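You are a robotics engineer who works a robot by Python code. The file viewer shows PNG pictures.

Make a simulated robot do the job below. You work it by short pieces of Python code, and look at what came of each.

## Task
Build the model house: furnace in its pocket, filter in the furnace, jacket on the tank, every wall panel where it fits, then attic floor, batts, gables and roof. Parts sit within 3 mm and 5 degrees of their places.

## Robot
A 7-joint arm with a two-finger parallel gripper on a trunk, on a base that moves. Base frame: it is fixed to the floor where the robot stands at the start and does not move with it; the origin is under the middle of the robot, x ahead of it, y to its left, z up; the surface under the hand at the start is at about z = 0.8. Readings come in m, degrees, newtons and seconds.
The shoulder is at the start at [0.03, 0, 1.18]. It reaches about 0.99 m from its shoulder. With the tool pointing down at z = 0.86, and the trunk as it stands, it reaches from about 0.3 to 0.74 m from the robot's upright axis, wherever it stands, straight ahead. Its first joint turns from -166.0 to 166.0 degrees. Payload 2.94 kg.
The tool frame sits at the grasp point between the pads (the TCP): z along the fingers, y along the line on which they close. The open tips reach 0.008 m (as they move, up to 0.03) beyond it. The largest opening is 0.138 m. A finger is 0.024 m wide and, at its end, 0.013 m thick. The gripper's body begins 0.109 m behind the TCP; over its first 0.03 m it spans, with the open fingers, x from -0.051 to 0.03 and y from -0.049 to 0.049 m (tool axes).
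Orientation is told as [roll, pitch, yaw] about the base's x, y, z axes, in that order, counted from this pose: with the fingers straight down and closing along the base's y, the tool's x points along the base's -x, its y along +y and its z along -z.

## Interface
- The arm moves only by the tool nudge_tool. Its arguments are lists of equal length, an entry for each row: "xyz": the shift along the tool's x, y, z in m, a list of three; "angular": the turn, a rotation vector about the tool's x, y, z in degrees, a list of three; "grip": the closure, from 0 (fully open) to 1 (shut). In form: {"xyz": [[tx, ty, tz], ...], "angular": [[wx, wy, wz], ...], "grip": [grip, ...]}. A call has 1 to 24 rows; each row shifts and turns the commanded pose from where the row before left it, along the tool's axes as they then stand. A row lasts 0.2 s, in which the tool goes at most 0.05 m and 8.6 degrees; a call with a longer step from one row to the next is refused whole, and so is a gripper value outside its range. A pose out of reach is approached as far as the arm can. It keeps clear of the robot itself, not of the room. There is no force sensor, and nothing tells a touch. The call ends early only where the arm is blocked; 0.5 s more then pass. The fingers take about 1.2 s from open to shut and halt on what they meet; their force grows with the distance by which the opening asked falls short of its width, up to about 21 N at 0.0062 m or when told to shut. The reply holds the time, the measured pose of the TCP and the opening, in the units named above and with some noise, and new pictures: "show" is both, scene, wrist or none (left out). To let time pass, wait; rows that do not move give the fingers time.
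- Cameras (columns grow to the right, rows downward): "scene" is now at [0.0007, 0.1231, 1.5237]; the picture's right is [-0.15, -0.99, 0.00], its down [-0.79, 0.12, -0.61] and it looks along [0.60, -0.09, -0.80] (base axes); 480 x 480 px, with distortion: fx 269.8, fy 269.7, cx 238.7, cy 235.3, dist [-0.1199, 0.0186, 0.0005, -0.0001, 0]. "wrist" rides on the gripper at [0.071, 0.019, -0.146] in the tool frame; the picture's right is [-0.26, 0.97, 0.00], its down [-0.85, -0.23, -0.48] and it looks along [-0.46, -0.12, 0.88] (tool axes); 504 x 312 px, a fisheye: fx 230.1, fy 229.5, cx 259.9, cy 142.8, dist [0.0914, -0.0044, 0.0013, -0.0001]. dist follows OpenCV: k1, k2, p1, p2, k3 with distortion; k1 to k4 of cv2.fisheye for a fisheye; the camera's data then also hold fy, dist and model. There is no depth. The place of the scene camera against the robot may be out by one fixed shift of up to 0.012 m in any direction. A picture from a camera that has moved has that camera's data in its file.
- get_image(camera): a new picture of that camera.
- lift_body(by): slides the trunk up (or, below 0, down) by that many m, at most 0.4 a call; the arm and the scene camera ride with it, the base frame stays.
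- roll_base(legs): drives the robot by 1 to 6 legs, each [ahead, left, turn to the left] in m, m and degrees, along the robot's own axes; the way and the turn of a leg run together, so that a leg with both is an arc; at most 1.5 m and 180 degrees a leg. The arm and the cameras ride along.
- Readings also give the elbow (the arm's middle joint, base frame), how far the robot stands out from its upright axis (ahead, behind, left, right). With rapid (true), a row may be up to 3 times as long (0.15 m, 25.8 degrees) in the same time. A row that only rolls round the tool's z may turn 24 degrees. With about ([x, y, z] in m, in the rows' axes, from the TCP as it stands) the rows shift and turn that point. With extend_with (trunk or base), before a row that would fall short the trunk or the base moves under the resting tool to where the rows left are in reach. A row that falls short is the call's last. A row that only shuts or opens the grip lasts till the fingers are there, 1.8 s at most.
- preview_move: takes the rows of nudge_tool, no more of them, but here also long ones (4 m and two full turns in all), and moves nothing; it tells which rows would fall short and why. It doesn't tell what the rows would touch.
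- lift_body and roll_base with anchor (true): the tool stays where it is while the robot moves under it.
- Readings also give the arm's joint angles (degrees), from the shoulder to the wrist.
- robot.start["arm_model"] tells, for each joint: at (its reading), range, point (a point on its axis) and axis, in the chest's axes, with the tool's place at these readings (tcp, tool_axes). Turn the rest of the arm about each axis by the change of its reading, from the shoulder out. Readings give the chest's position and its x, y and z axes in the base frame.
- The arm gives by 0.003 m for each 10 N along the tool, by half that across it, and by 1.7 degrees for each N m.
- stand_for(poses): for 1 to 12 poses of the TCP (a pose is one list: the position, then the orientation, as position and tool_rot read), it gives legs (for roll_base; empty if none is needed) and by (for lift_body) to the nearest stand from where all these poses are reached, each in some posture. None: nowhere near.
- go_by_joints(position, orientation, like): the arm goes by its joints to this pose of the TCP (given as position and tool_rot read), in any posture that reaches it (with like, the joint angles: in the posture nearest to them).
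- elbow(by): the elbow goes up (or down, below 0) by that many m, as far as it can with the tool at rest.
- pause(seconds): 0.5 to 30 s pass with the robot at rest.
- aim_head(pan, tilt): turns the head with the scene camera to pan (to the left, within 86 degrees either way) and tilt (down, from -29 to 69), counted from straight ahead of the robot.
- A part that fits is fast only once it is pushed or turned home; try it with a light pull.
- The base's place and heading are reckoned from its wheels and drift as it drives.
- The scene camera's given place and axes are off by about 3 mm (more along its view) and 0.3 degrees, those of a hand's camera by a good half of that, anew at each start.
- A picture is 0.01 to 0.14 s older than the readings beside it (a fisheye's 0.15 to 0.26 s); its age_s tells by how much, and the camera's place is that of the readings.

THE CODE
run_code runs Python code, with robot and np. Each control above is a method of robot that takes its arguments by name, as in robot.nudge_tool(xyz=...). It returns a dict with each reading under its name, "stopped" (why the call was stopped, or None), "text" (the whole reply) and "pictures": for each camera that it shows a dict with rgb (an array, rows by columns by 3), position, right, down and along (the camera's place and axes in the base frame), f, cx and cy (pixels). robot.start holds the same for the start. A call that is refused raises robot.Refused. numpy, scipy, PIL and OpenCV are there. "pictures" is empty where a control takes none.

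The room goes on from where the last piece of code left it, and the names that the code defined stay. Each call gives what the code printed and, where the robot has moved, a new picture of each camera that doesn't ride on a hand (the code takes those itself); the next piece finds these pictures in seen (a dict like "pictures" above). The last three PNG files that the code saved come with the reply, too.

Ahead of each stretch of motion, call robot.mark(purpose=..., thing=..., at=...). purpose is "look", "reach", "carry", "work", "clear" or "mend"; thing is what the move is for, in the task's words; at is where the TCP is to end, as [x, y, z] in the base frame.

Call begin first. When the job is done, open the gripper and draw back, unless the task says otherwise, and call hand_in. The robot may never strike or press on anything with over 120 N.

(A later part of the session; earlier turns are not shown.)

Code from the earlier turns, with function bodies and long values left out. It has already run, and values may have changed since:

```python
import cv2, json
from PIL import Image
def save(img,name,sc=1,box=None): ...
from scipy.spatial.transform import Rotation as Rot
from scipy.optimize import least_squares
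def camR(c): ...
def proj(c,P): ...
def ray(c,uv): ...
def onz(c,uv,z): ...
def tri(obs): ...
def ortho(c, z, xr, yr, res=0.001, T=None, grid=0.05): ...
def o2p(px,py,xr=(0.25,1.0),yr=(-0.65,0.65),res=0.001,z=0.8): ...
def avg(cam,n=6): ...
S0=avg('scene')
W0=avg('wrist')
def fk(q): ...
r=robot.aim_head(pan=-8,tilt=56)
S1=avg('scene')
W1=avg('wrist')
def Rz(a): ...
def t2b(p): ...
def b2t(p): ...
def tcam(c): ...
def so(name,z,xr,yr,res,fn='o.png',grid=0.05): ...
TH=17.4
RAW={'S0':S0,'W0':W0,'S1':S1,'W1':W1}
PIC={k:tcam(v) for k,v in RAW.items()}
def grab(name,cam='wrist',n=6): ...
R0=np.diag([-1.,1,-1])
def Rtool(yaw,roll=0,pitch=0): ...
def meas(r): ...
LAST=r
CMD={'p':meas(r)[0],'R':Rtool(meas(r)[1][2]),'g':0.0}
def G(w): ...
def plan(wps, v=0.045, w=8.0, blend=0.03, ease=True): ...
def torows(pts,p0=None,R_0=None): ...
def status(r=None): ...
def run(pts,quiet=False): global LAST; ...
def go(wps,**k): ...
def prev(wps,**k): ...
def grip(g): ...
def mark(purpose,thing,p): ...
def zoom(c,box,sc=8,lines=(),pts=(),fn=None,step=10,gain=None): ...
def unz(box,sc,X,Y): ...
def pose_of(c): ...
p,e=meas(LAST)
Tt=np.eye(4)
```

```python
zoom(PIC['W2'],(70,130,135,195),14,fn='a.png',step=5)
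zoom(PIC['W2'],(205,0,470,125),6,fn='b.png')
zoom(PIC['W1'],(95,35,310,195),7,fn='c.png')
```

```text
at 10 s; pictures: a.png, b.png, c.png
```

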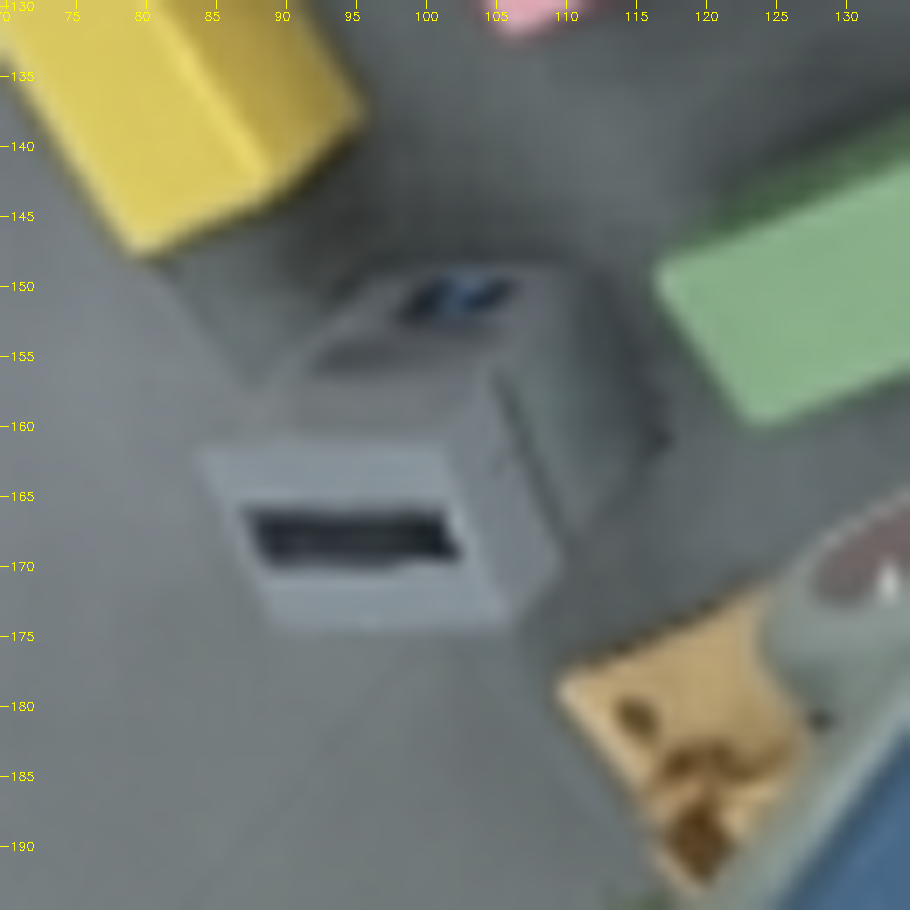

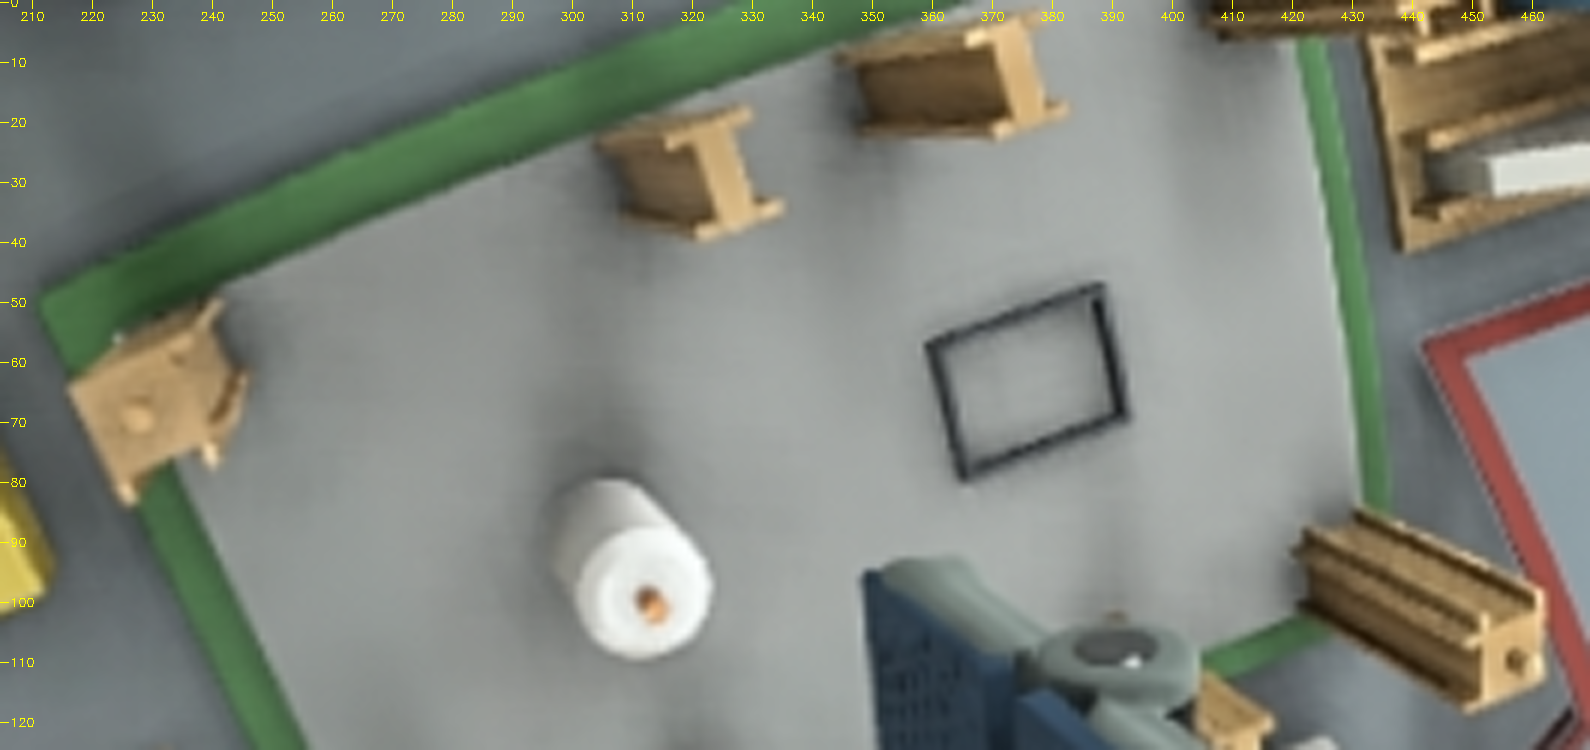

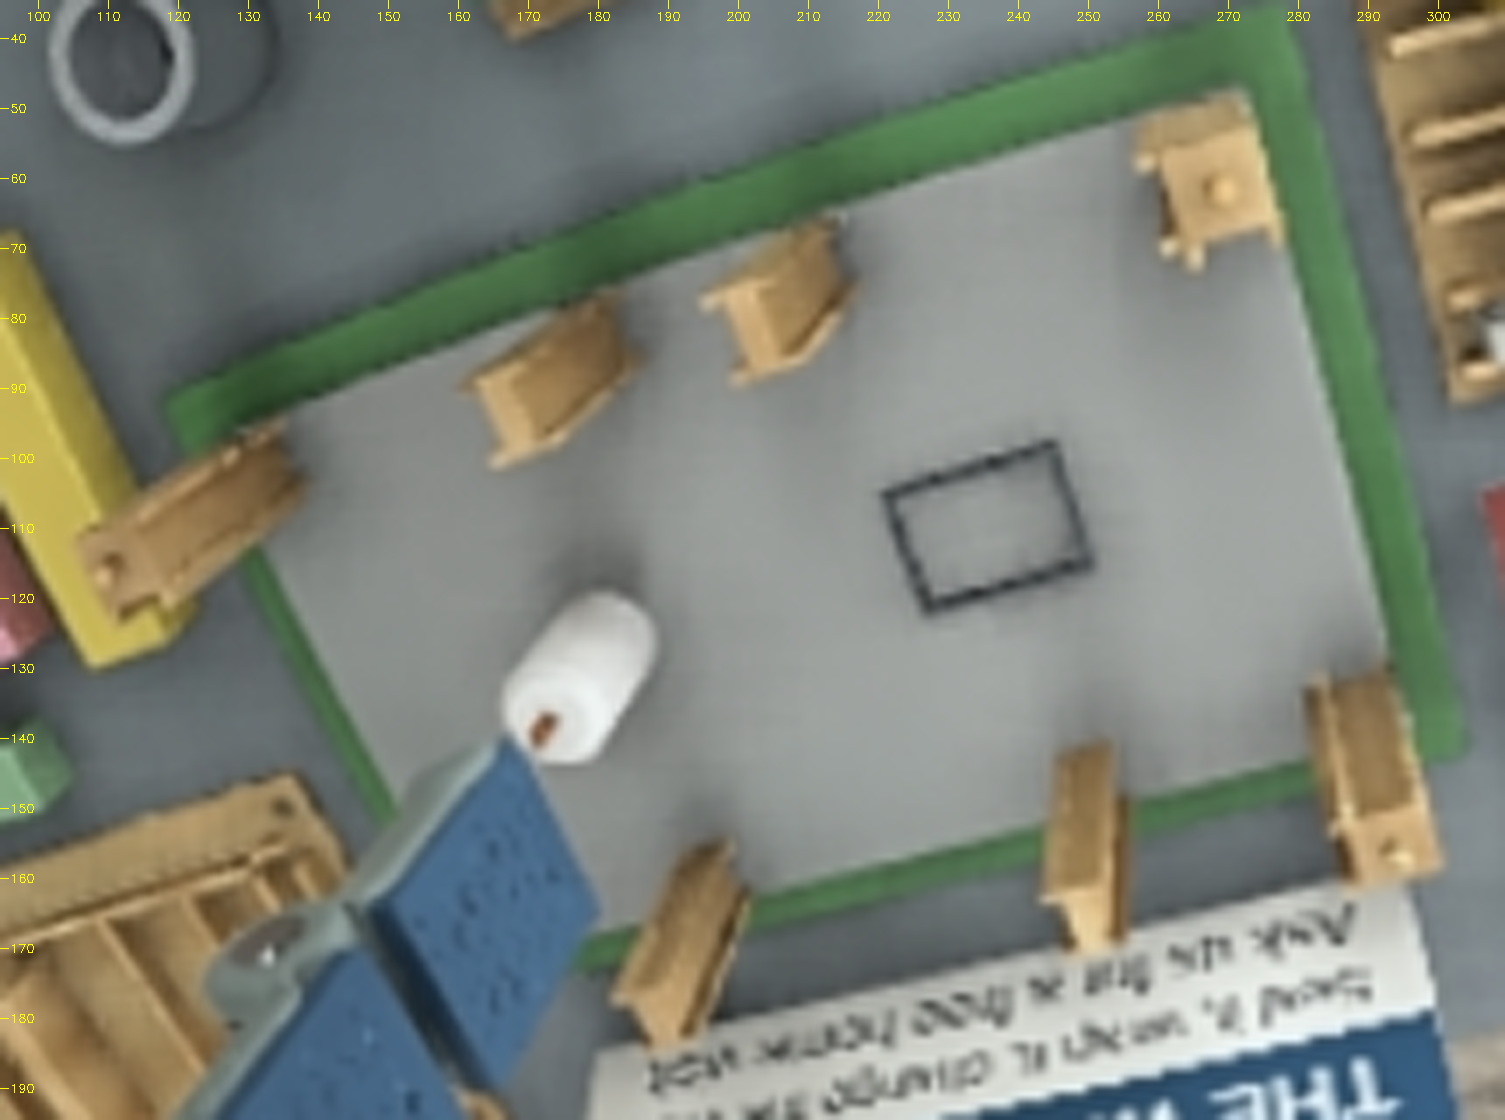

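```python
ba=((70,130),14);bb=((205,0),6);bc=((95,35),7);b3=((170,70),8);b2=((135,80),6)
U=lambda b,X,Y:unz(b[0],b[1],X,Y)
PT={
'f1':{'W3':U(b3,404,246),'W2':U(ba,194,450)},
'f2':{'W3':U(b3,722,175),'W2':U(ba,442,442)},
'f3':{'W3':U(b3,773,386),'W2':U(ba,512,627)},
'f4':{'W3':U(b3,466,451),'W2':U(ba,272,627)},
'slot':{'W3':U(b3,590,320),'W2':U(ba,353,537)},
'hFR':{'W3':U(b3,681,580),'W2':U(ba,636,719)},
'aFR':{'W3':U(b3,591,567),'W2':U(ba,555,686)},
'hFL':{'W2':U(b2,569,318),'W1':U(bc,281,808),'W3':np.array([1320.5/3-1/3,105.5/3-1/3])},
'pk1':{'W2':U(bb,931,347),'W1':U(bc,888,496)},
'pk2':{'W2':U(bb,1100,289),'W1':U(bc,1054,445)},
'pk3':{'W2':U(bb,1124,416),'W1':U(bc,1090,567)},
'pk4':{'W2':U(bb,964,475),'W1':U(bc,929,608)},
'gFR':{'W2':U(bb,40,298),'W1':U(bc,166,400)},
'pegFR':{'W2':U(bb,136,418),'W1':U(bc,106,572)},
'pegRL':{'W2':U(bb,1524,664),'W1':U(bc,1397,856)},
'pipe':{'W2':U(bb,656,612),'W1':U(bc,540,740)},
'tank':{'W2':U(bb,644,594),'W1':U(bc,555,714)},
'm1':{'W2':U(bb,724,174),'W1':U(bc,503,420)},
'm2':{'W2':U(bb,1018,78),'W1':U(bc,746,336)},
'pegRR':{'W2':U(b2,872,600),},
}
for k,o in PT.items():
    if len(o)>1:
        p,res=tri([(PIC[n],uv) for n,uv in o.items()]);print(k,np.round(p,4),res)
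# fingers
HE=np.linalg.inv(Tt)@pose_of(W0)
def toolcam(c,H=None):
    H=HE if H is None else H
    d=dict(c);d['position']=H[:3,3];d['right'],d['down'],d['along']=H[:3,0],H[:3,1],H[:3,2];return d
def onplane(c,uv,ax,val):
    v=ray(c,uv);p=np.array(c['position']);return p+v*(val-p[ax])/v[ax]
tc=toolcam(W0)
for w,L in ((0.0845,[(-1,U(b3,275,425)),(-1,U(b3,354,613)),(1,U(b3,1103,213)),(1,U(b3,1135,417))]),(0.1379,[(-1,U(b2,203,364)),(-1,U(b2,275,507)),(1,U(b2,1282,92)),(1,U(b2,1298,270))])):
    for s,uv in L: print(w,np.round(onplane(tc,uv,1,s*w/2),4))
```

```text
f1 [ 0.6113 -0.7059  0.8552] [array([-0.4, -0.5]), array([0.2, 0.3])]
f2 [ 0.6273 -0.6652  0.8527] [array([-0.3, -0.4]), array([0.1, 0.2])]
f3 [ 0.6555 -0.6752  0.855 ] [array([-0.4, -0.7]), array([0.2, 0.4])]
f4 [ 0.6398 -0.7164  0.8559] [array([-0.5, -0.8]), array([0.2, 0.5])]
slot [ 0.6338 -0.6912  0.8542] [array([-0.5, -0.8]), array([0.2, 0.5])]
hFR [ 0.6928 -0.7161  0.8119] [array([-0.4, -0.7]), array([0.2, 0.4])]
aFR [ 0.6827 -0.7282  0.8104] [array([-0.4, -0.8]), array([0.2, 0.5])]
hFL [ 0.6925 -0.42    0.8068] [array([ 1. , -0.2]), array([-0.5,  0.5]), array([-0.9, -0.6])]
pk1 [ 0.6493 -0.1696  0.8123] [array([-0.1, -0.2]), array([0.1, 0.2])]
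pk2 [ 0.6486 -0.1182  0.814 ] [array([-0.2, -0.6]), array([0.1, 0.5])]
pk3 [ 0.6862 -0.1192  0.8149] [array([-0. , -0.1]), array([0. , 0.1])]
pk4 [ 0.6863 -0.1697  0.8133] [array([-0.2, -0.4]), array([0.1, 0.4])]
gFR [ 0.5493 -0.3852  0.8015] [array([-0.1, -0.1]), array([0.1, 0.1])]
pegFR [ 0.5787 -0.3564  0.8989] [array([-0.1, -0.2]), array([0.1, 0.1])]
pegRL [ 0.7561 -0.0532  0.8975] [array([-0.1, -0.3]), array([0. , 0.3])]
pipe [ 0.6682 -0.2709  0.8762] [array([0., 0.]), array([-0., -0.])]
tank [ 0.6677 -0.2708  0.8623] [array([-0.1, -0.3]), array([0.1, 0.2])]
m1 [ 0.579  -0.2306  0.8956] [array([0., 0.]), array([-0., -0.])]
m2 [ 0.5794 -0.1658  0.8955] [array([-0.1, -0.4]), array([0.1, 0.3])]
0.0845 [ 0.0137 -0.0422  0.0194]
0.0845 [-0.0089 -0.0422  0.0199]
0.0845 [0.0104 0.0422 0.0288]
0.0845 [-0.0149  0.0422  0.034 ]
0.1379 [ 0.0133 -0.069   0.0034]
0.1379 [-0.0094 -0.0689  0.0035]
0.1379 [0.0117 0.069  0.0079]
0.1379 [-0.0129  0.069   0.0088]
at 10 s; pictures: none, as the robot has not moved
```

```python
HE0=HE.copy()
def dT(x):
    T=np.eye(4);T[:3,:3]=Rot.from_rotvec(x[3:6]).as_matrix();T[:3,3]=x[:3];return T
def camfrom(c,T):
    d=dict(c);d['position']=T[:3,3];d['right'],d['down'],d['along']=T[:3,0],T[:3,1],T[:3,2];return d
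def toolT(name): return pose_of(tcam(RAW[name]))@np.linalg.inv(HE0)
FING=[(0.0845,[(-1,1,U(b3,275,425)),(-1,-1,U(b3,354,613)),(1,1,U(b3,1103,213)),(1,-1,U(b3,1135,417))]),(0.1379,[(-1,1,U(b2,203,364)),(-1,-1,U(b2,275,507)),(1,1,U(b2,1282,92)),(1,-1,U(b2,1298,270))])]
def BA(PT):
    PTs={k:o for k,o in PT.items() if len(o)>1}
    names=sorted({n for o in PTs.values() for n in o});keys=list(PTs)
    P0=np.array([tri([(PIC[n],uv) for n,uv in PTs[k].items()])[0] for k in keys])
    TTs={n:toolT(n) for n in names}
    def f(x):
        H=HE0@dT(x[:6]);res=[x[:3]/0.0017,x[3:6]/np.radians(0.17)];i=6;cs={}
        for n in names:
            d=x[i:i+6];i+=6;cs[n]=camfrom(W0,TTs[n]@dT(d)@H);res+=[d[:3]/0.0003,d[3:]/np.radians(0.06)]
        for j,k in enumerate(keys):
            p=P0[j]+x[i:i+3];i+=3
            for n,uv in PTs[k].items(): res.append((proj(cs[n],p)-uv)/0.3)
        tc=camfrom(W0,H);hw=0.0115+x[i];i+=1
        for w,L in FING:
            z=0.015+x[i];i+=1
            for sy,sx,uv in L: res.append((proj(tc,[sx*hw,sy*w/2,z])-uv)/0.5)
        return np.concatenate(res)
    x0=np.zeros(6+6*len(names)+3*len(keys)+1+len(FING))
    s=least_squares(f,x0,x_scale=1e-3,loss='soft_l1');x=s.x
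    print('HE mm',np.round(x[:3]*1e3,2),'deg',np.round(np.degrees(x[3:6]),3),'rms',np.sqrt(np.mean(s.fun**2)),'fing',np.round(x[-1-len(FING):]+np.r_[0.0115,[0.015]*len(FING)],4))
    i=6+6*len(names)
    return HE0@dT(x[:6]),{k:P0[j]+x[i+3*j:i+3*j+3] for j,k in enumerate(keys)},{n:x[6+6*j:12+6*j] for j,n in enumerate(names)}
HE,PP,DP=BA(PT)
print(np.round(HE,4))
for k,p in PP.items(): print(k,np.round(p,4))
for n,d in DP.items(): print(n,np.round(d[:3]*1e3,2),np.round(np.degrees(d[3:]),3))
print(np.round(toolT('W3'),4), meas(LAST))
```

```text
HE mm [1.7  0.17 0.09] deg [-0.219 -0.104 -0.147] rms 0.5012963077882344 fing [0.0115 0.0225 0.0047]
[[-0.2603 -0.8472 -0.4632  0.0708]
 [ 0.9655 -0.2269 -0.1277  0.0212]
 [ 0.0031 -0.4804  0.877  -0.1467]
 [ 0.      0.      0.      1.    ]]
f1 [ 0.6132 -0.7051  0.8571]
f2 [ 0.6291 -0.6647  0.8541]
f3 [ 0.6574 -0.6748  0.8564]
f4 [ 0.6418 -0.7157  0.8578]
slot [ 0.6358 -0.6905  0.8559]
hFR [ 0.6949 -0.7158  0.8134]
aFR [ 0.6849 -0.7278  0.8121]
hFL [ 0.694  -0.4205  0.8082]
pk1 [ 0.6509 -0.1697  0.8135]
pk2 [ 0.6503 -0.1185  0.8149]
pk3 [ 0.6876 -0.1193  0.8158]
pk4 [ 0.6879 -0.1698  0.8147]
gFR [ 0.5515 -0.3845  0.8045]
pegFR [ 0.5805 -0.3555  0.9014]
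pegRL [ 0.7572 -0.0528  0.8981]
pipe [ 0.6694 -0.2704  0.8779]
tank [ 0.6692 -0.2704  0.8643]
m1 [ 0.5804 -0.2304  0.8967]
m2 [ 0.581  -0.1657  0.8961]
W1 [ 0.02 -0.09 -0.04] [ 0.038 -0.007  0.013]
W2 [-0.11  0.16 -0.04] [-0.01  -0.011 -0.065]
W3 [ 0.09 -0.07  0.09] [0.009 0.009 0.012]
[[-9.524e-01  3.047e-01  9.000e-04  6.335e-01]
 [ 3.047e-01  9.524e-01  2.300e-03 -6.692e-01]
 [-2.000e-04  2.500e-03 -1.000e+00  9.446e-01]
 [ 0.000e+00  0.000e+00  0.000e+00  1.000e+00]] (array([ 0.63393548, -0.66971867,  0.9449    ]), array([  0.1,  -0.1, -17.8]))
at 10 s; pictures: none, as the robot has not moved
```

```python
LOG=[]
def recal():
    for n in RAW:
        w=PIC[n].get('width') if n in PIC else None
        c=tcam(RAW[n])
        if c['model']=='fisheye': c=camfrom(c,toolT(n)@HE); c['T']=toolT(n)
        c['width']=w; PIC[n]=c
recal()
def Tread(r):
    p,e=meas(r);T=np.eye(4);T[:3,:3]=Rtool(e[2],e[0],e[1]);T[:3,3]=p;return T
def grab(name,cam='wrist',n=6):
    RAW[name]=avg(cam,n); c=tcam(RAW[name])
    if cam=='wrist':
        T=toolT(name);c=camfrom(c,T@HE);c['T']=T
        D=np.linalg.inv(T)@Tread(LAST);LOG.append(np.r_[D[:3,3]*1e3,np.degrees(Rot.from_matrix(D[:3,:3]).as_rotvec())])
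    c['width']=LAST['width'];PIC[name]=c;return c
def sync(name=None,rot=True):
    T=PIC[name]['T'] if name else Tread(LAST)
    CMD['p']=T[:3,3].copy()
    if rot: CMD['R']=Rot.from_matrix(T[:3,:3]).as_matrix()
sync('W3')
go([((0.635,-0.690,0.905),-21,G(0.068)),((0.635,-0.690,0.861),-21,None)],v=0.03)
c=grab('W4'); print(LOG[-1].round(2), c['T'][:3,3])
zoom(c,(130,40,400,240),5,fn='a.png')
```

```text
t 11.3 p [ 0.6342 -0.6916  0.8611] err_mm [-0.8 -1.6  0.1] rot [  0.1  -0.1 -21.2] cmd [  0.   0. -21.] w 0.0685 q [44.5, 70.6, -12.2, 48.4, 13.1, 62.1, -34.8] trunk [-0.4, 0.054] stop None
[ 1.22  0.82 -0.59 -0.02 -0.15  0.07] [ 0.63504208 -0.69280506  0.86051215]
at 11 s; pictures: scene, a.png
```

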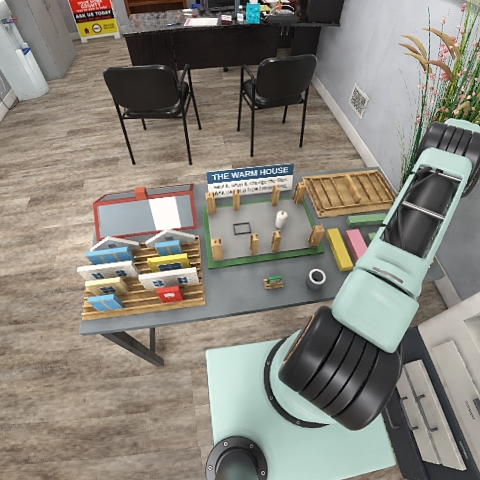

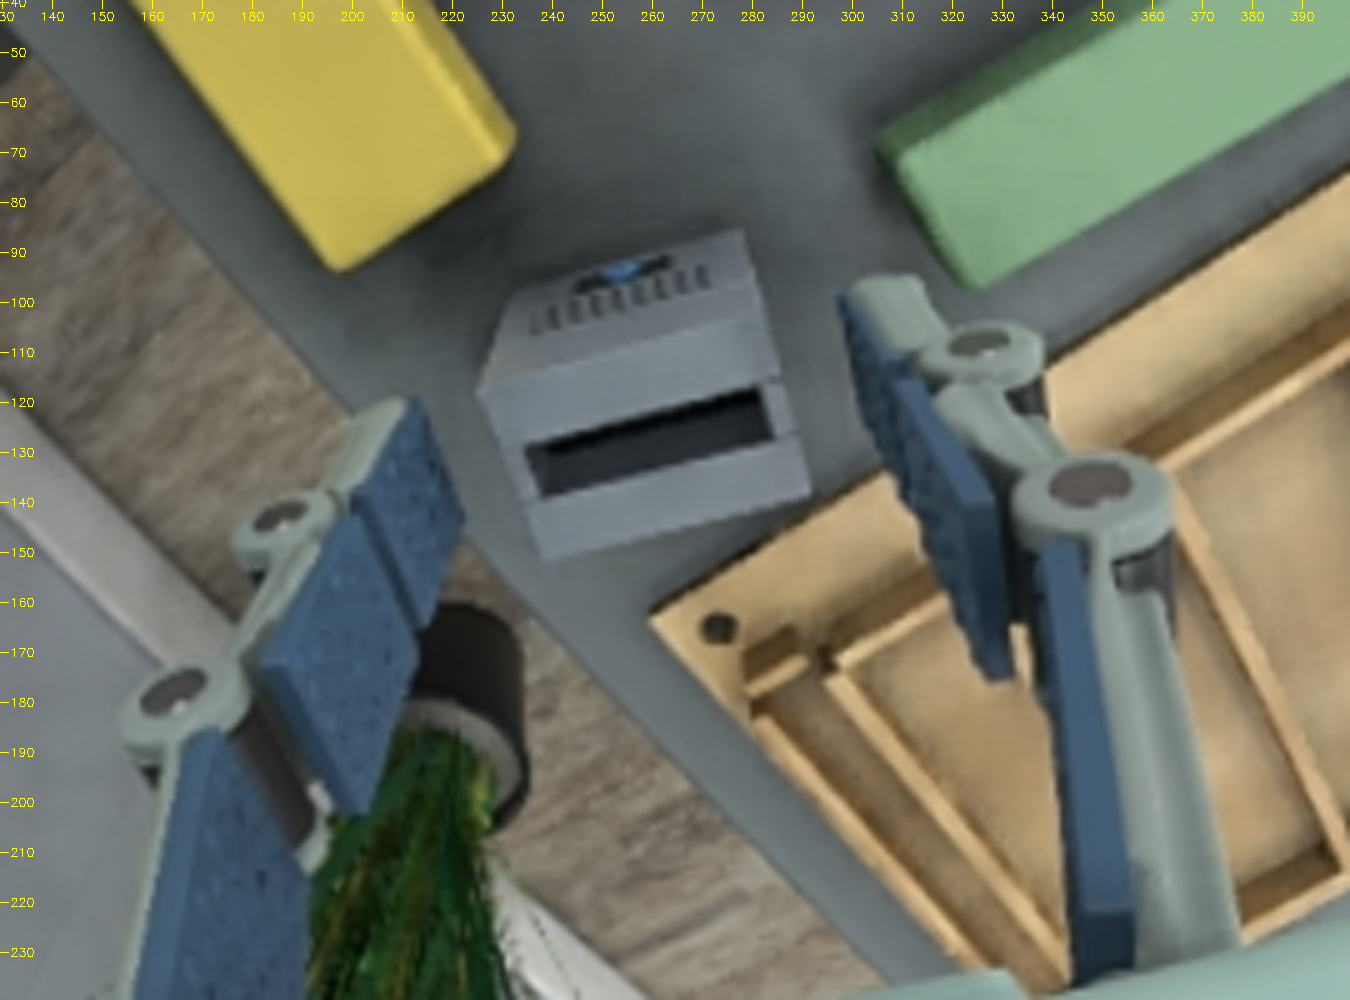

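```python
b4=((130,40),5)
for k,xy in dict(f1=(476,394),f2=(763,317),f3=(811,493),f4=(544,561),slot=(650,441),hFR=(718,629),aFR=(648,620)).items(): PT[k]['W4']=U(b4,*xy)
FING.append((0.0685,[(-1,1,U(b4,421,400)),(-1,-1,U(b4,467,518)),(1,1,U(b4,837,297))]))
import inspect
def BA(PT,sp=0.0005,sr=0.08):
    PTs={k:o for k,o in PT.items() if len(o)>1}
    names=sorted({n for o in PTs.values() for n in o});keys=list(PTs)
    P0=np.array([tri([(PIC[n],uv) for n,uv in PTs[k].items()])[0] for k in keys])
    TTs={n:toolT(n) for n in names}
    def f(x):
        H=HE0@dT(x[:6]);res=[x[:3]/0.0017,x[3:6]/np.radians(0.17)];i=6;cs={}
        for n in names:
            d=x[i:i+6];i+=6;cs[n]=camfrom(W0,TTs[n]@dT(d)@H);res+=[d[:3]/sp,d[3:]/np.radians(sr)]
        for j,k in enumerate(keys):
            p=P0[j]+x[i:i+3];i+=3
            for n,uv in PTs[k].items(): res.append((proj(cs[n],p)-uv)/0.3)
        tc=camfrom(W0,H);hw=0.0115+x[i];i+=1
        for w,L in FING:
            z=0.015+x[i];i+=1
            for sy,sx,uv in L: res.append((proj(tc,[sx*hw,sy*w/2,z])-uv)/0.5)
        return np.concatenate(res)
    x0=np.zeros(6+6*len(names)+3*len(keys)+1+len(FING))
    s=least_squares(f,x0,x_scale=1e-3,loss='soft_l1');x=s.x
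    print('HE mm',np.round(x[:3]*1e3,2),'deg',np.round(np.degrees(x[3:6]),3),'rms',np.sqrt(np.mean(s.fun**2)),'fing',np.round(x[-1-len(FING):]+np.r_[0.0115,[0.015]*len(FING)],4))
    i=6+6*len(names)
    return HE0@dT(x[:6]),{k:P0[j]+x[i+3*j:i+3*j+3] for j,k in enumerate(keys)},{n:x[6+6*j:12+6*j] for j,n in enumerate(names)}
HE,PP,DP=BA(PT);recal()
for n,d in DP.items(): print(n,np.round(d[:3]*1e3,2),np.round(np.degrees(d[3:]),3))
Ti=np.linalg.inv(toolT('W4')@dT(DP['W4']))
for k in('f1','f2','f3','f4','slot','hFR','hFL'): print(k,np.round(PP[k],4),np.round(Ti[:3,:3]@PP[k]+Ti[:3,3],4))
```

```text
HE mm [1.06 0.57 0.3 ] deg [-0.027  0.066 -0.093] rms 0.7768799098972383 fing [0.0114 0.023  0.0051 0.0239]
W1 [-0.09 -0.2  -0.16] [ 0.049 -0.03   0.018]
W2 [0.01 1.02 0.23] [-0.078  0.015 -0.098]
W3 [ 0.25 -1.01  0.81] [0.017 0.035 0.003]
W4 [-0.18  0.18 -2.41] [ 0.006 -0.019  0.015]
f1 [ 0.6139 -0.7077  0.8514] [ 0.0145 -0.0217  0.0115]
f2 [ 0.6302 -0.6668  0.8486] [0.0141 0.0223 0.0144]
f3 [ 0.6582 -0.6766  0.8506] [-0.0156  0.0233  0.0124]
f4 [ 0.6425 -0.7176  0.8522] [-0.0157 -0.0206  0.0107]
slot [ 0.6361 -0.6919  0.8507] [-0.0005  0.0011  0.0123]
hFR [ 0.6963 -0.7179  0.807 ] [-0.066  -0.0015  0.0559]
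hFL [ 0.694  -0.4191  0.806 ] [0.0438 0.2763 0.0573]
at 11 s; pictures: none, as the robot has not moved
```

```python
a=robot.get_image(camera='wrist')['pictures']['wrist'];print(a['position'],a['age_s'],RAW['W4']['position'],RAW['W4']['age_s'])
def settle():
    global LAST
    LAST=robot.pause(seconds=0.5)
settle();status()
c=grab('W5');print(LOG[-1].round(2), c['T'][:3,3],RAW['W5']['position'])
g=lambda n:cv2.cvtColor(PIC[n]['rgb'],cv2.COLOR_RGB2GRAY).astype(np.float32)
for b in [(220,80,295,155),(255,140,320,200),(170,30,240,100)]:
    print(cv2.findTransformECC(g('W4')[b[1]:b[3],b[0]:b[2]],g('W5')[b[1]:b[3],b[0]:b[2]],np.eye(2,3,dtype=np.float32),cv2.MOTION_TRANSLATION)[1][:,2])
zoom(c,(130,40,400,240),5,fn='a.png')
```

```text
[ 0.7433 -0.4472  1.0073] 0.238 [ 0.7433 -0.4472  1.0073] 0.238
t 11.8 p [ 0.6343 -0.6915  0.8612] err_mm [-0.7 -1.5  0.2] rot [  0.1   0.1 -21. ] cmd [  0.   0. -21.] w 0.0685 q [44.5, 70.5, -12.2, 48.5, 13.1, 62.0, -34.8] trunk [-0.4, 0.054] stop None
[ 1.25  0.9  -0.61 -0.06  0.1  -0.11] [ 0.63517546 -0.69282674  0.86058913] [ 0.7433 -0.4471  1.0073]
[0.34660733 1.8720016 ]
[0.56525725 1.7522479 ]
[-0.46993208  0.9608059 ]
at 12 s; pictures: scene, a.png
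```

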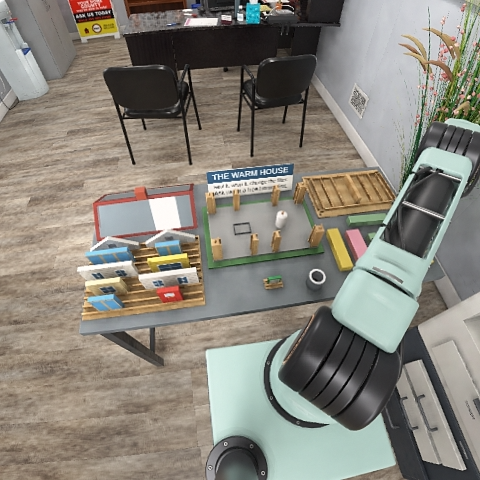

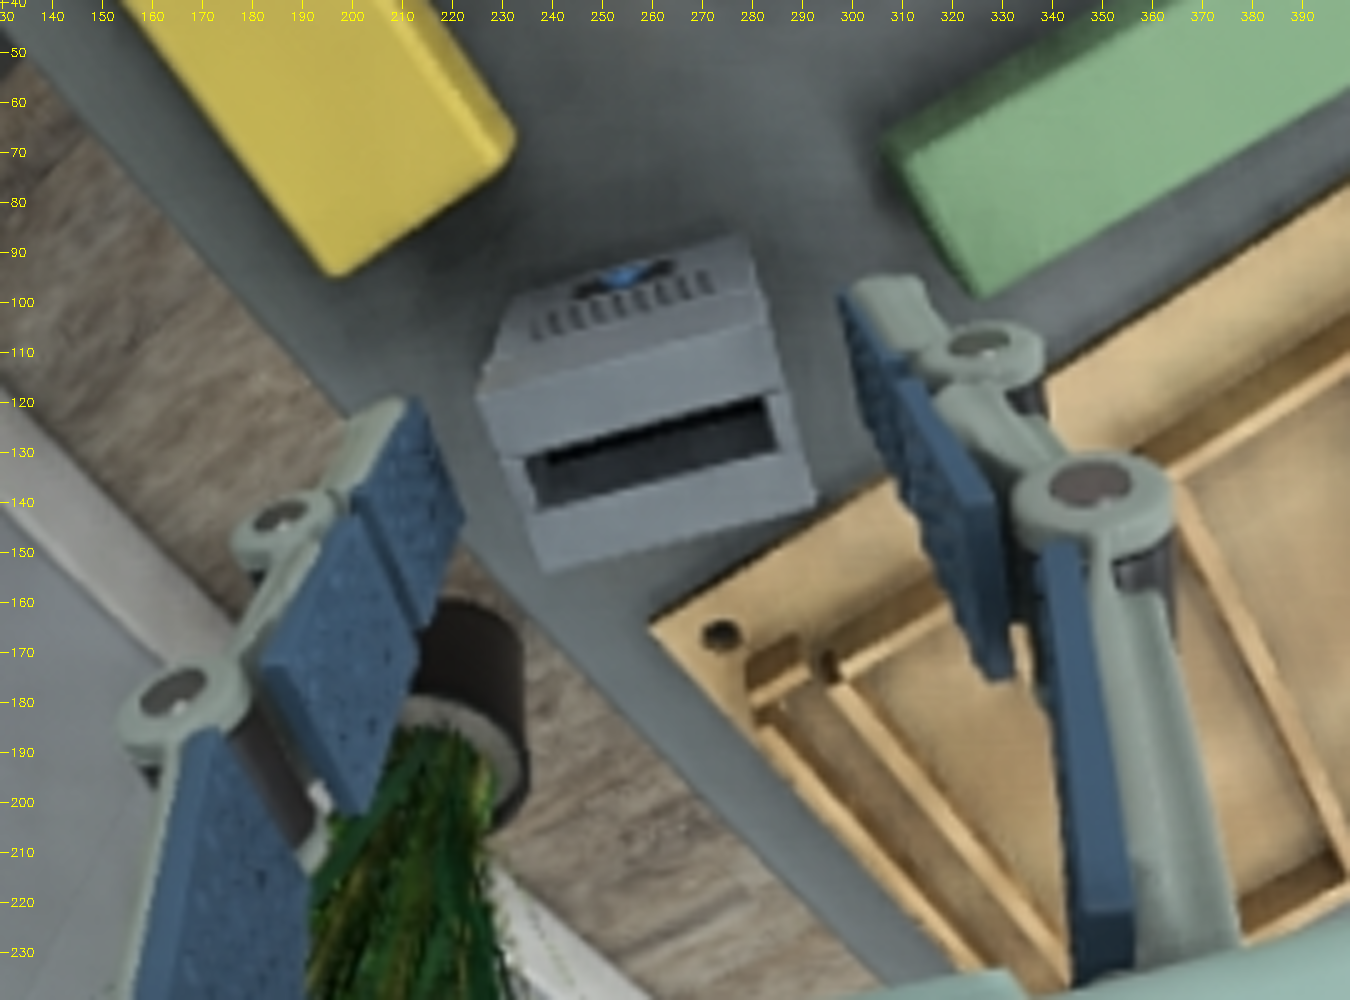

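```python
for k in PT: PT[k].pop('W4',None)
for k,xy in dict(f1=(475,402),f2=(767,324),f3=(817,503),f4=(547,574),slot=(652,453),hFR=(721,635),aFR=(648,626)).items(): PT[k]['W5']=U(b4,*xy)
def look(name,n=6):
    settle();c=grab(name,n=n);c['Tr']=Tread(LAST);READ[name]=c['Tr'];print(name,'T',np.round(c['T'][:3,3],4),np.round(Rot.from_matrix(c['T'][:3,:3]@R0).as_euler('xyz',degrees=True),2),'read-pic',LOG[-1].round(2),'w',LAST['width']);return c
READ={'W5':Tread(LAST)}
grip(G(0.030))
mark('carry','furnace',(0.669,-0.144,0.868))
go([((0.636,-0.688,0.97),None,None),((0.668,-0.16,0.97),0,None),((0.669,-0.144,0.915),0,None)],blend=0.04)
c=look('W6');grab('S6','scene')
zoom(c,(100,0,440,240),4,fn='a.png')
```

```text
t 12.6 p [ 0.6343 -0.6915  0.8613] err_mm [-0.7 -1.5  0.3] rot [  0.1   0.1 -21. ] cmd [  0.   0. -21.] w 0.0452 q [44.5, 70.5, -12.2, 48.5, 13.1, 62.0, -34.8] trunk [-0.4, 0.054] stop None
t 16.4 p [ 0.673  -0.1458  0.9132] err_mm [ 4.  -1.8 -1.8] rot [ 0.1  0.3 -0.1] cmd [0. 0. 0.] w 0.0452 q [-8.9, 36.0, -5.7, 108.9, 5.9, 35.5, -1.4] trunk [-0.4, 0.054] stop None
W6 T [ 0.6731 -0.1473  0.9131] [ 0.21  0.16 -0.24] read-pic [ 0.1   1.26 -0.56  0.11  0.05 -0.14] w 0.0452
at 17 s; pictures: scene, a.png
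```

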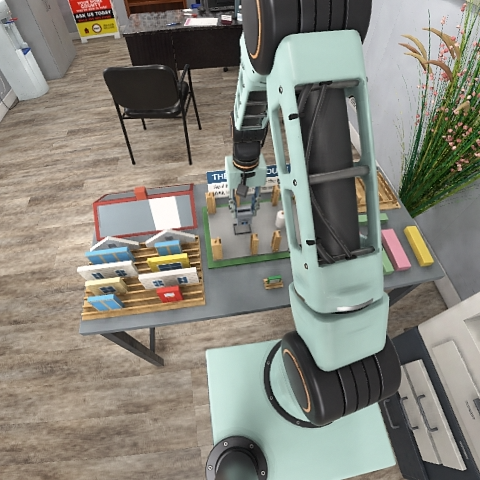

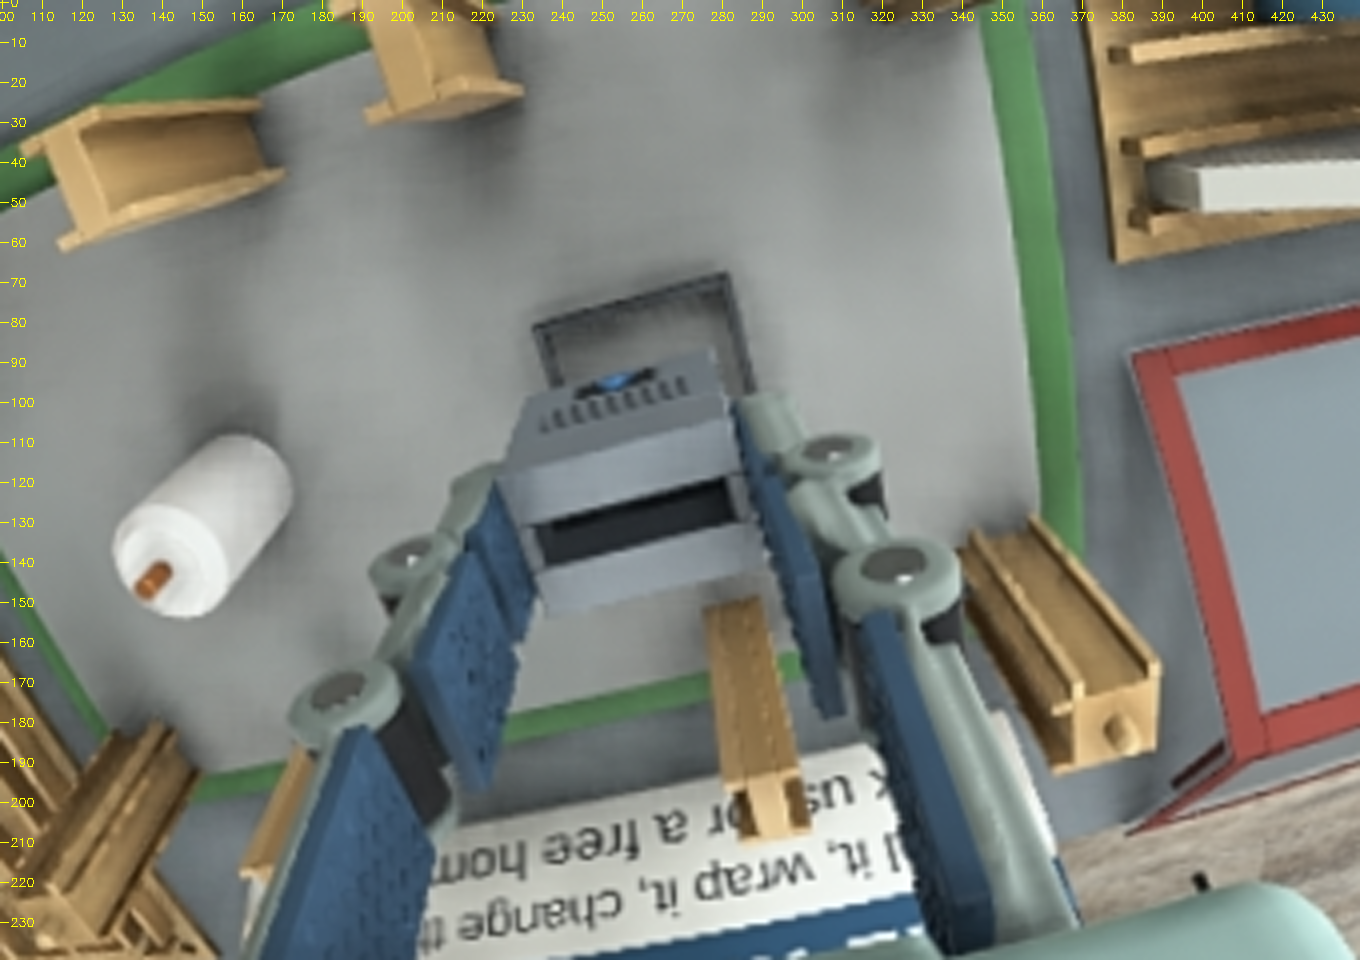

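```python
zoom(c,(215,55,310,165),10,fn='a.png',step=5)
zoom(c,(100,0,240,160),8,fn='b.png')
zoom(c,(265,115,400,220),10,fn='c.png',step=5)
```

```text
at 17 s; pictures: a.png, b.png, c.png
```

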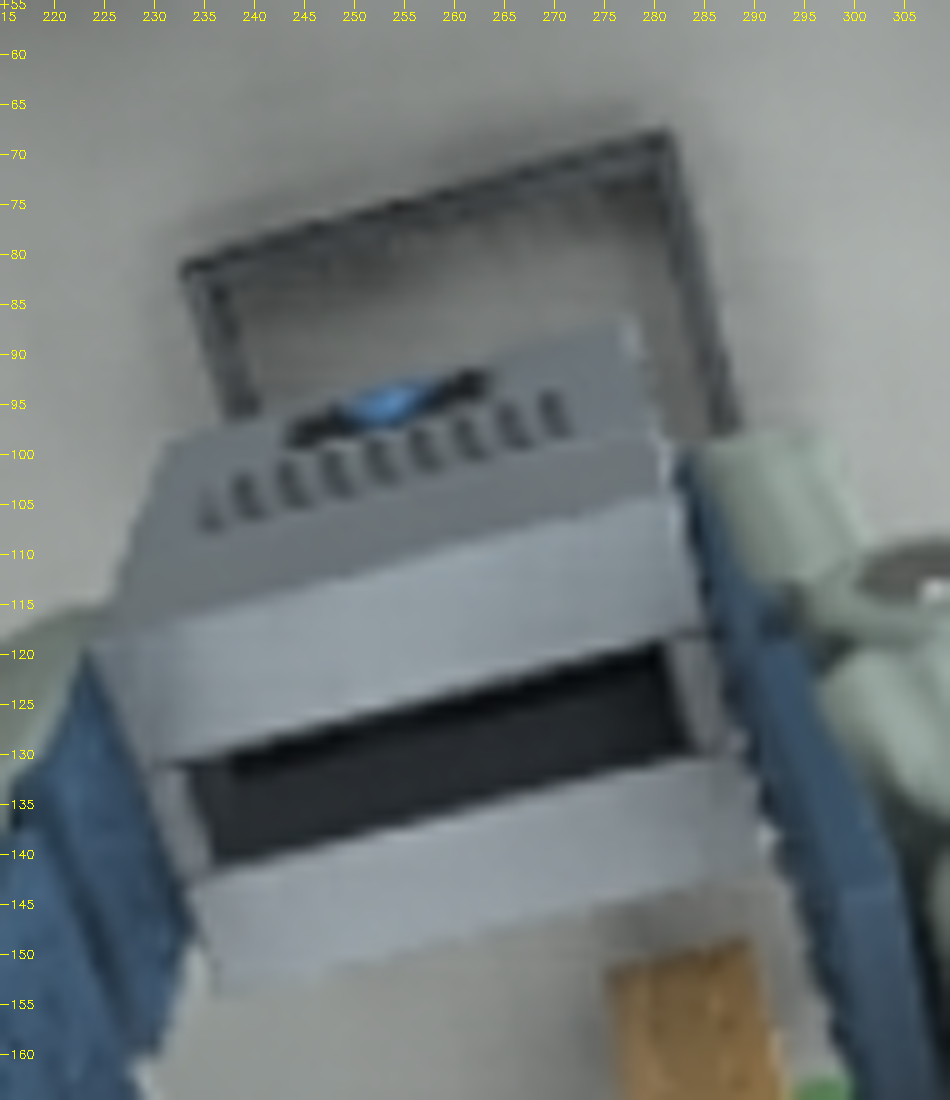

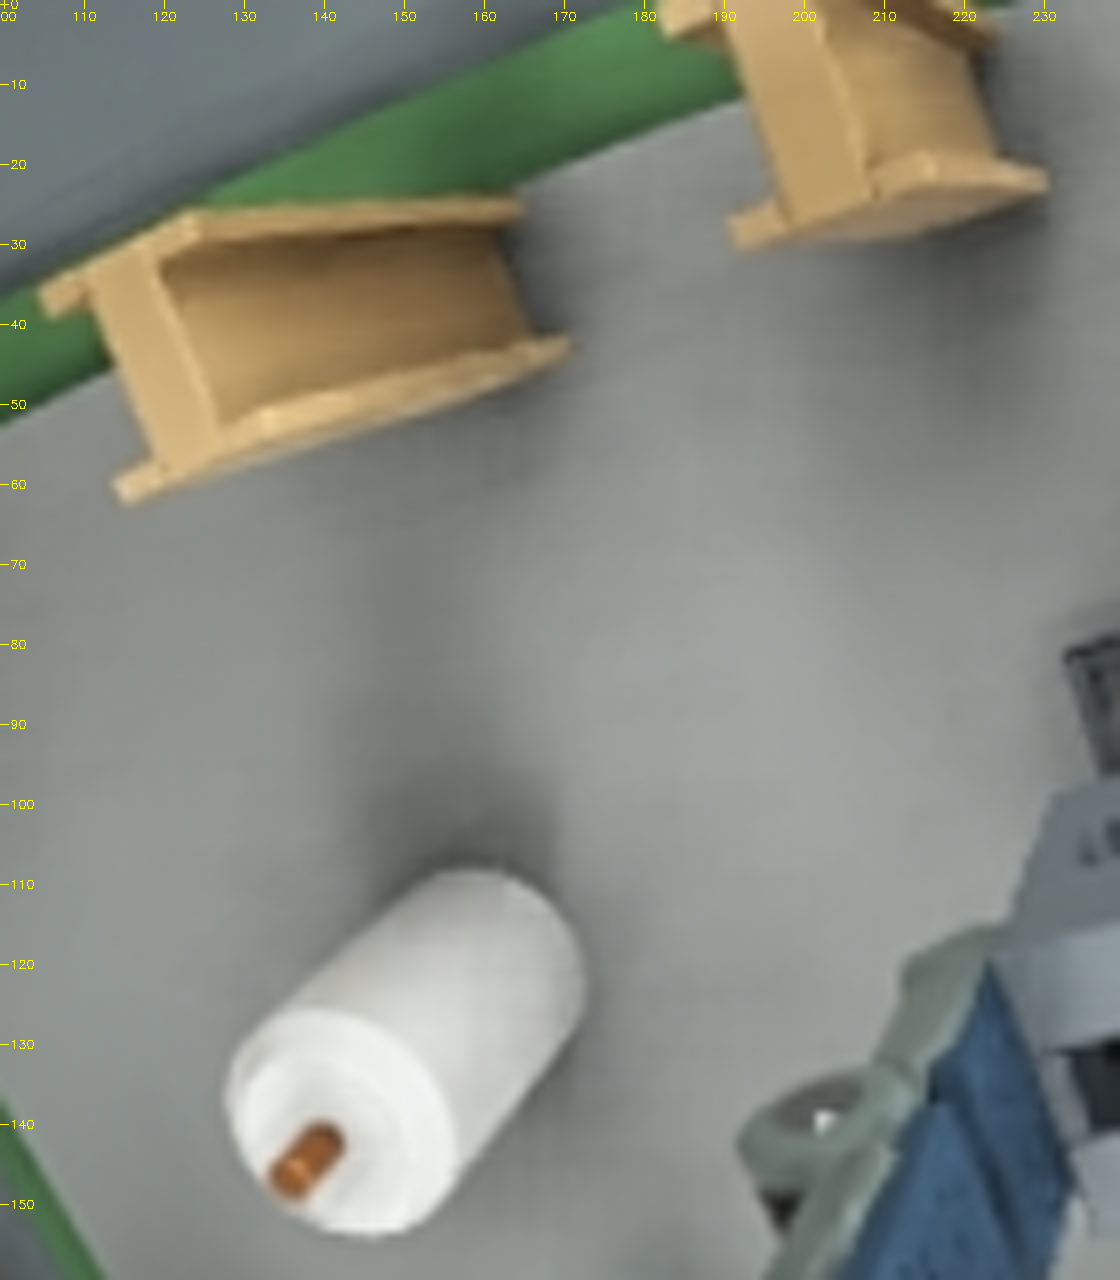

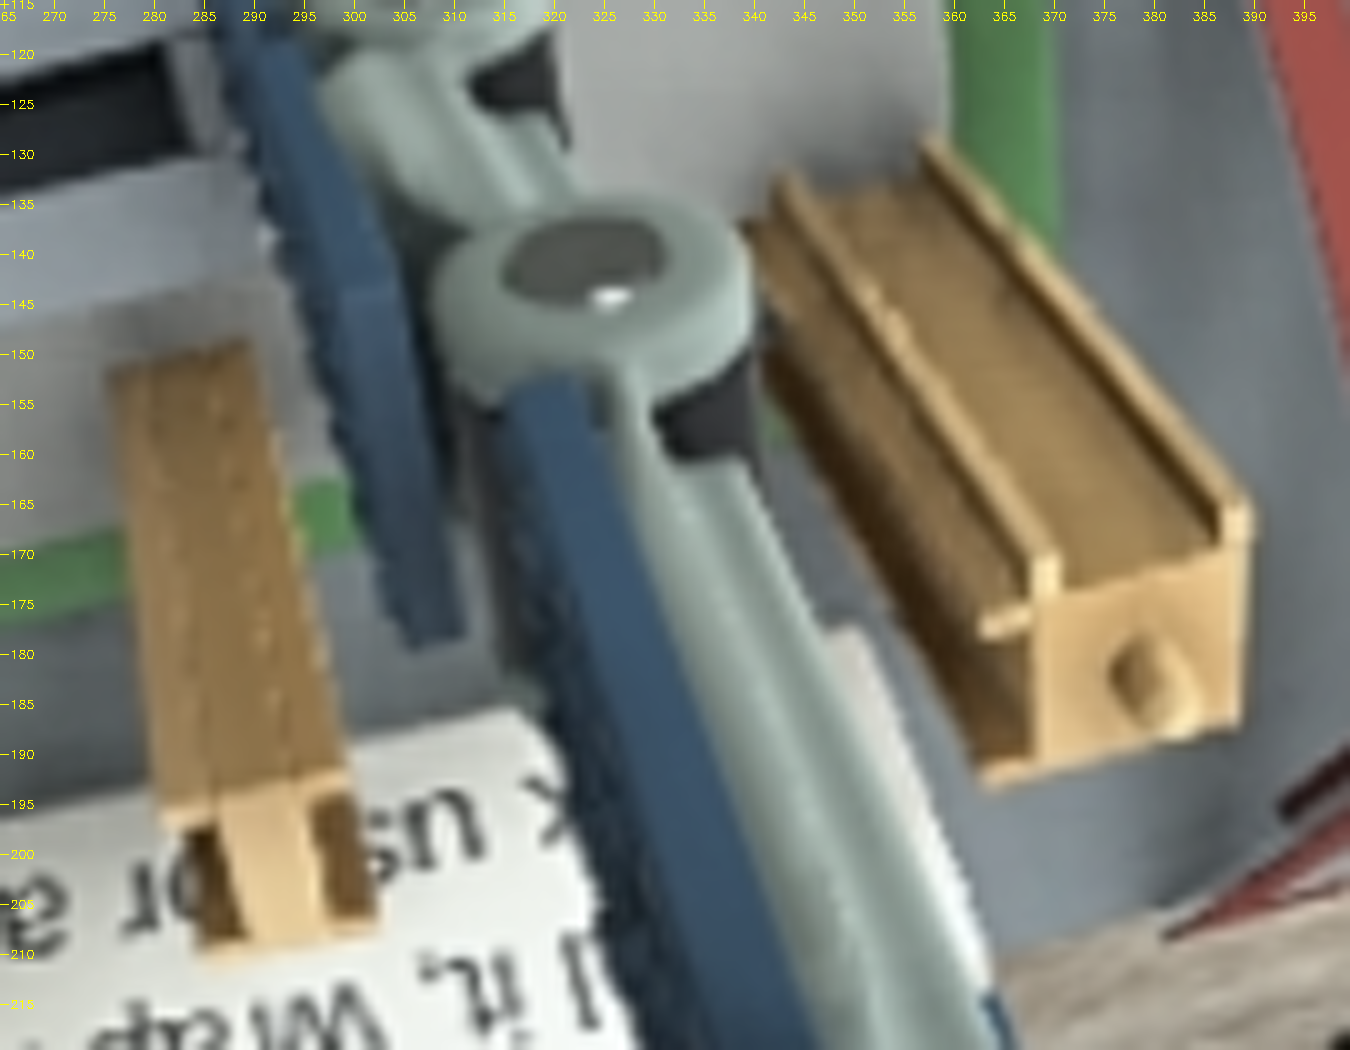

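```python
b6a=((215,55),10);b6b=((100,0),8);b6c=((265,115),10)
PT['pk1']['W6']=U(b6a,196,281);PT['pk2']['W6']=U(b6a,664,151)
PT['pipe']['W6']=U(b6b,292,1180);PT['m1']['W6']=U(b6b,157,364);PT['pegRL']['W6']=U(b6c,1168,706)
PT['m2']['W6']=U(b6b,793,92)
LOOSE={'W2','W3','W4'}
def BA(PT,sp=0.0004,sr=0.05):
    PTs={k:o for k,o in PT.items() if len(o)>1}
    names=sorted({n for o in PTs.values() for n in o});keys=list(PTs)
    P0=np.array([tri([(PIC[n],uv) for n,uv in PTs[k].items()])[0] for k in keys])
    TTs={n:toolT(n) for n in names}
    def f(x):
        H=HE0@dT(x[:6]);res=[x[:3]/0.0017,x[3:6]/np.radians(0.17)];i=6;cs={}
        for n in names:
            m=6 if n in LOOSE else 1
            d=x[i:i+6];i+=6;cs[n]=camfrom(W0,TTs[n]@dT(d)@H);res+=[d[:3]/sp/m,d[3:]/np.radians(sr)/m]
        for j,k in enumerate(keys):
            p=P0[j]+x[i:i+3];i+=3
            for n,uv in PTs[k].items(): res.append((proj(cs[n],p)-uv)/0.3)
        tc=camfrom(W0,H);hw=0.0115+x[i];i+=1
        for w,L in FING:
            z=0.015+x[i];i+=1
            for sy,sx,uv in L: res.append((proj(tc,[sx*hw,sy*w/2,z])-uv)/0.5)
        return np.concatenate(res)
    x0=np.zeros(6+6*len(names)+3*len(keys)+1+len(FING))
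    s=least_squares(f,x0,x_scale=1e-3,loss='soft_l1');x=s.x
    print('HE mm',np.round(x[:3]*1e3,2),'deg',np.round(np.degrees(x[3:6]),3),'rms',np.sqrt(np.mean(s.fun**2)),'fing',np.round(x[-1-len(FING):]+np.r_[0.0115,[0.015]*len(FING)],4))
    i=6+6*len(names)
    return HE0@dT(x[:6]),{k:P0[j]+x[i+3*j:i+3*j+3] for j,k in enumerate(keys)},{n:x[6+6*j:12+6*j] for j,n in enumerate(names)}
HE,PP,DP=BA(PT)
def recal():
    for n in RAW:
        w=PIC[n].get('width') if n in PIC else None
        c=tcam(RAW[n])
        if c['model']=='fisheye':
            T=toolT(n)@dT(DP.get(n,np.zeros(6))); c=camfrom(c,T@HE); c['T']=T
        c['width']=w; PIC[n]=c
recal()
for n,d in DP.items(): print(n,np.round(d[:3]*1e3,2),np.round(np.degrees(d[3:]),3))
for k,p in PP.items(): print(k,np.round(p,4))
zt=PP['m1'][2]
ims=[]
for n,(u,v) in [('W6',(0.58,-0.23)),('W6',(0.757,-0.053)),('W6',(0.757,-0.135)),('W2',(0.58,-0.355)),('W2',(0.58,-0.23)),('W2',(0.757,-0.355))]:
    ims.append(ortho(PIC[n],zt,(u-0.025,u+0.02499),(v-0.025,v+0.02499),0.0001,grid=0.01)[:499,:499])
Image.fromarray(np.vstack([np.hstack(ims[:3]),np.hstack(ims[3:])])).save('a.png')
```

```text
HE mm [ 0.75 -0.11 -0.05] deg [-0.322  0.155  0.028] rms 0.6937835697314935 fing [0.0114 0.0225 0.0048 0.0234]
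W1 [-0.34 -0.01 -0.12] [ 0.005 -0.052  0.029]
W2 [ 0.29  1.64 -2.01] [-0.381  0.042 -0.141]
W3 [-1.3  -1.65  2.57] [-0.147  0.263 -0.001]
W5 [-0.01  0.04 -0.08] [ 0.    -0.006  0.009]
W6 [ 0.46 -0.02  0.21] [-0.     0.023 -0.035]
f1 [ 0.6148 -0.7085  0.8499]
f2 [ 0.6311 -0.667   0.8477]
f3 [ 0.6596 -0.6769  0.85  ]
f4 [ 0.6439 -0.7182  0.8515]
slot [ 0.6376 -0.6927  0.8494]
hFR [ 0.698  -0.7185  0.8058]
aFR [ 0.6876 -0.7303  0.8044]
hFL [ 0.6964 -0.4191  0.8046]
pk1 [ 0.6506 -0.1673  0.8207]
pk2 [ 0.65   -0.1166  0.8227]
pk3 [ 0.6867 -0.1169  0.823 ]
pk4 [ 0.6873 -0.1668  0.821 ]
gFR [ 0.5523 -0.3806  0.806 ]
pegFR [ 0.5809 -0.353   0.9018]
pegRL [ 0.755  -0.0523  0.9069]
pipe [ 0.6688 -0.2674  0.8818]
tank [ 0.6692 -0.2672  0.8675]
m1 [ 0.5811 -0.2273  0.898 ]
m2 [ 0.581  -0.1624  0.8991]
at 17 s; pictures: a.png
```

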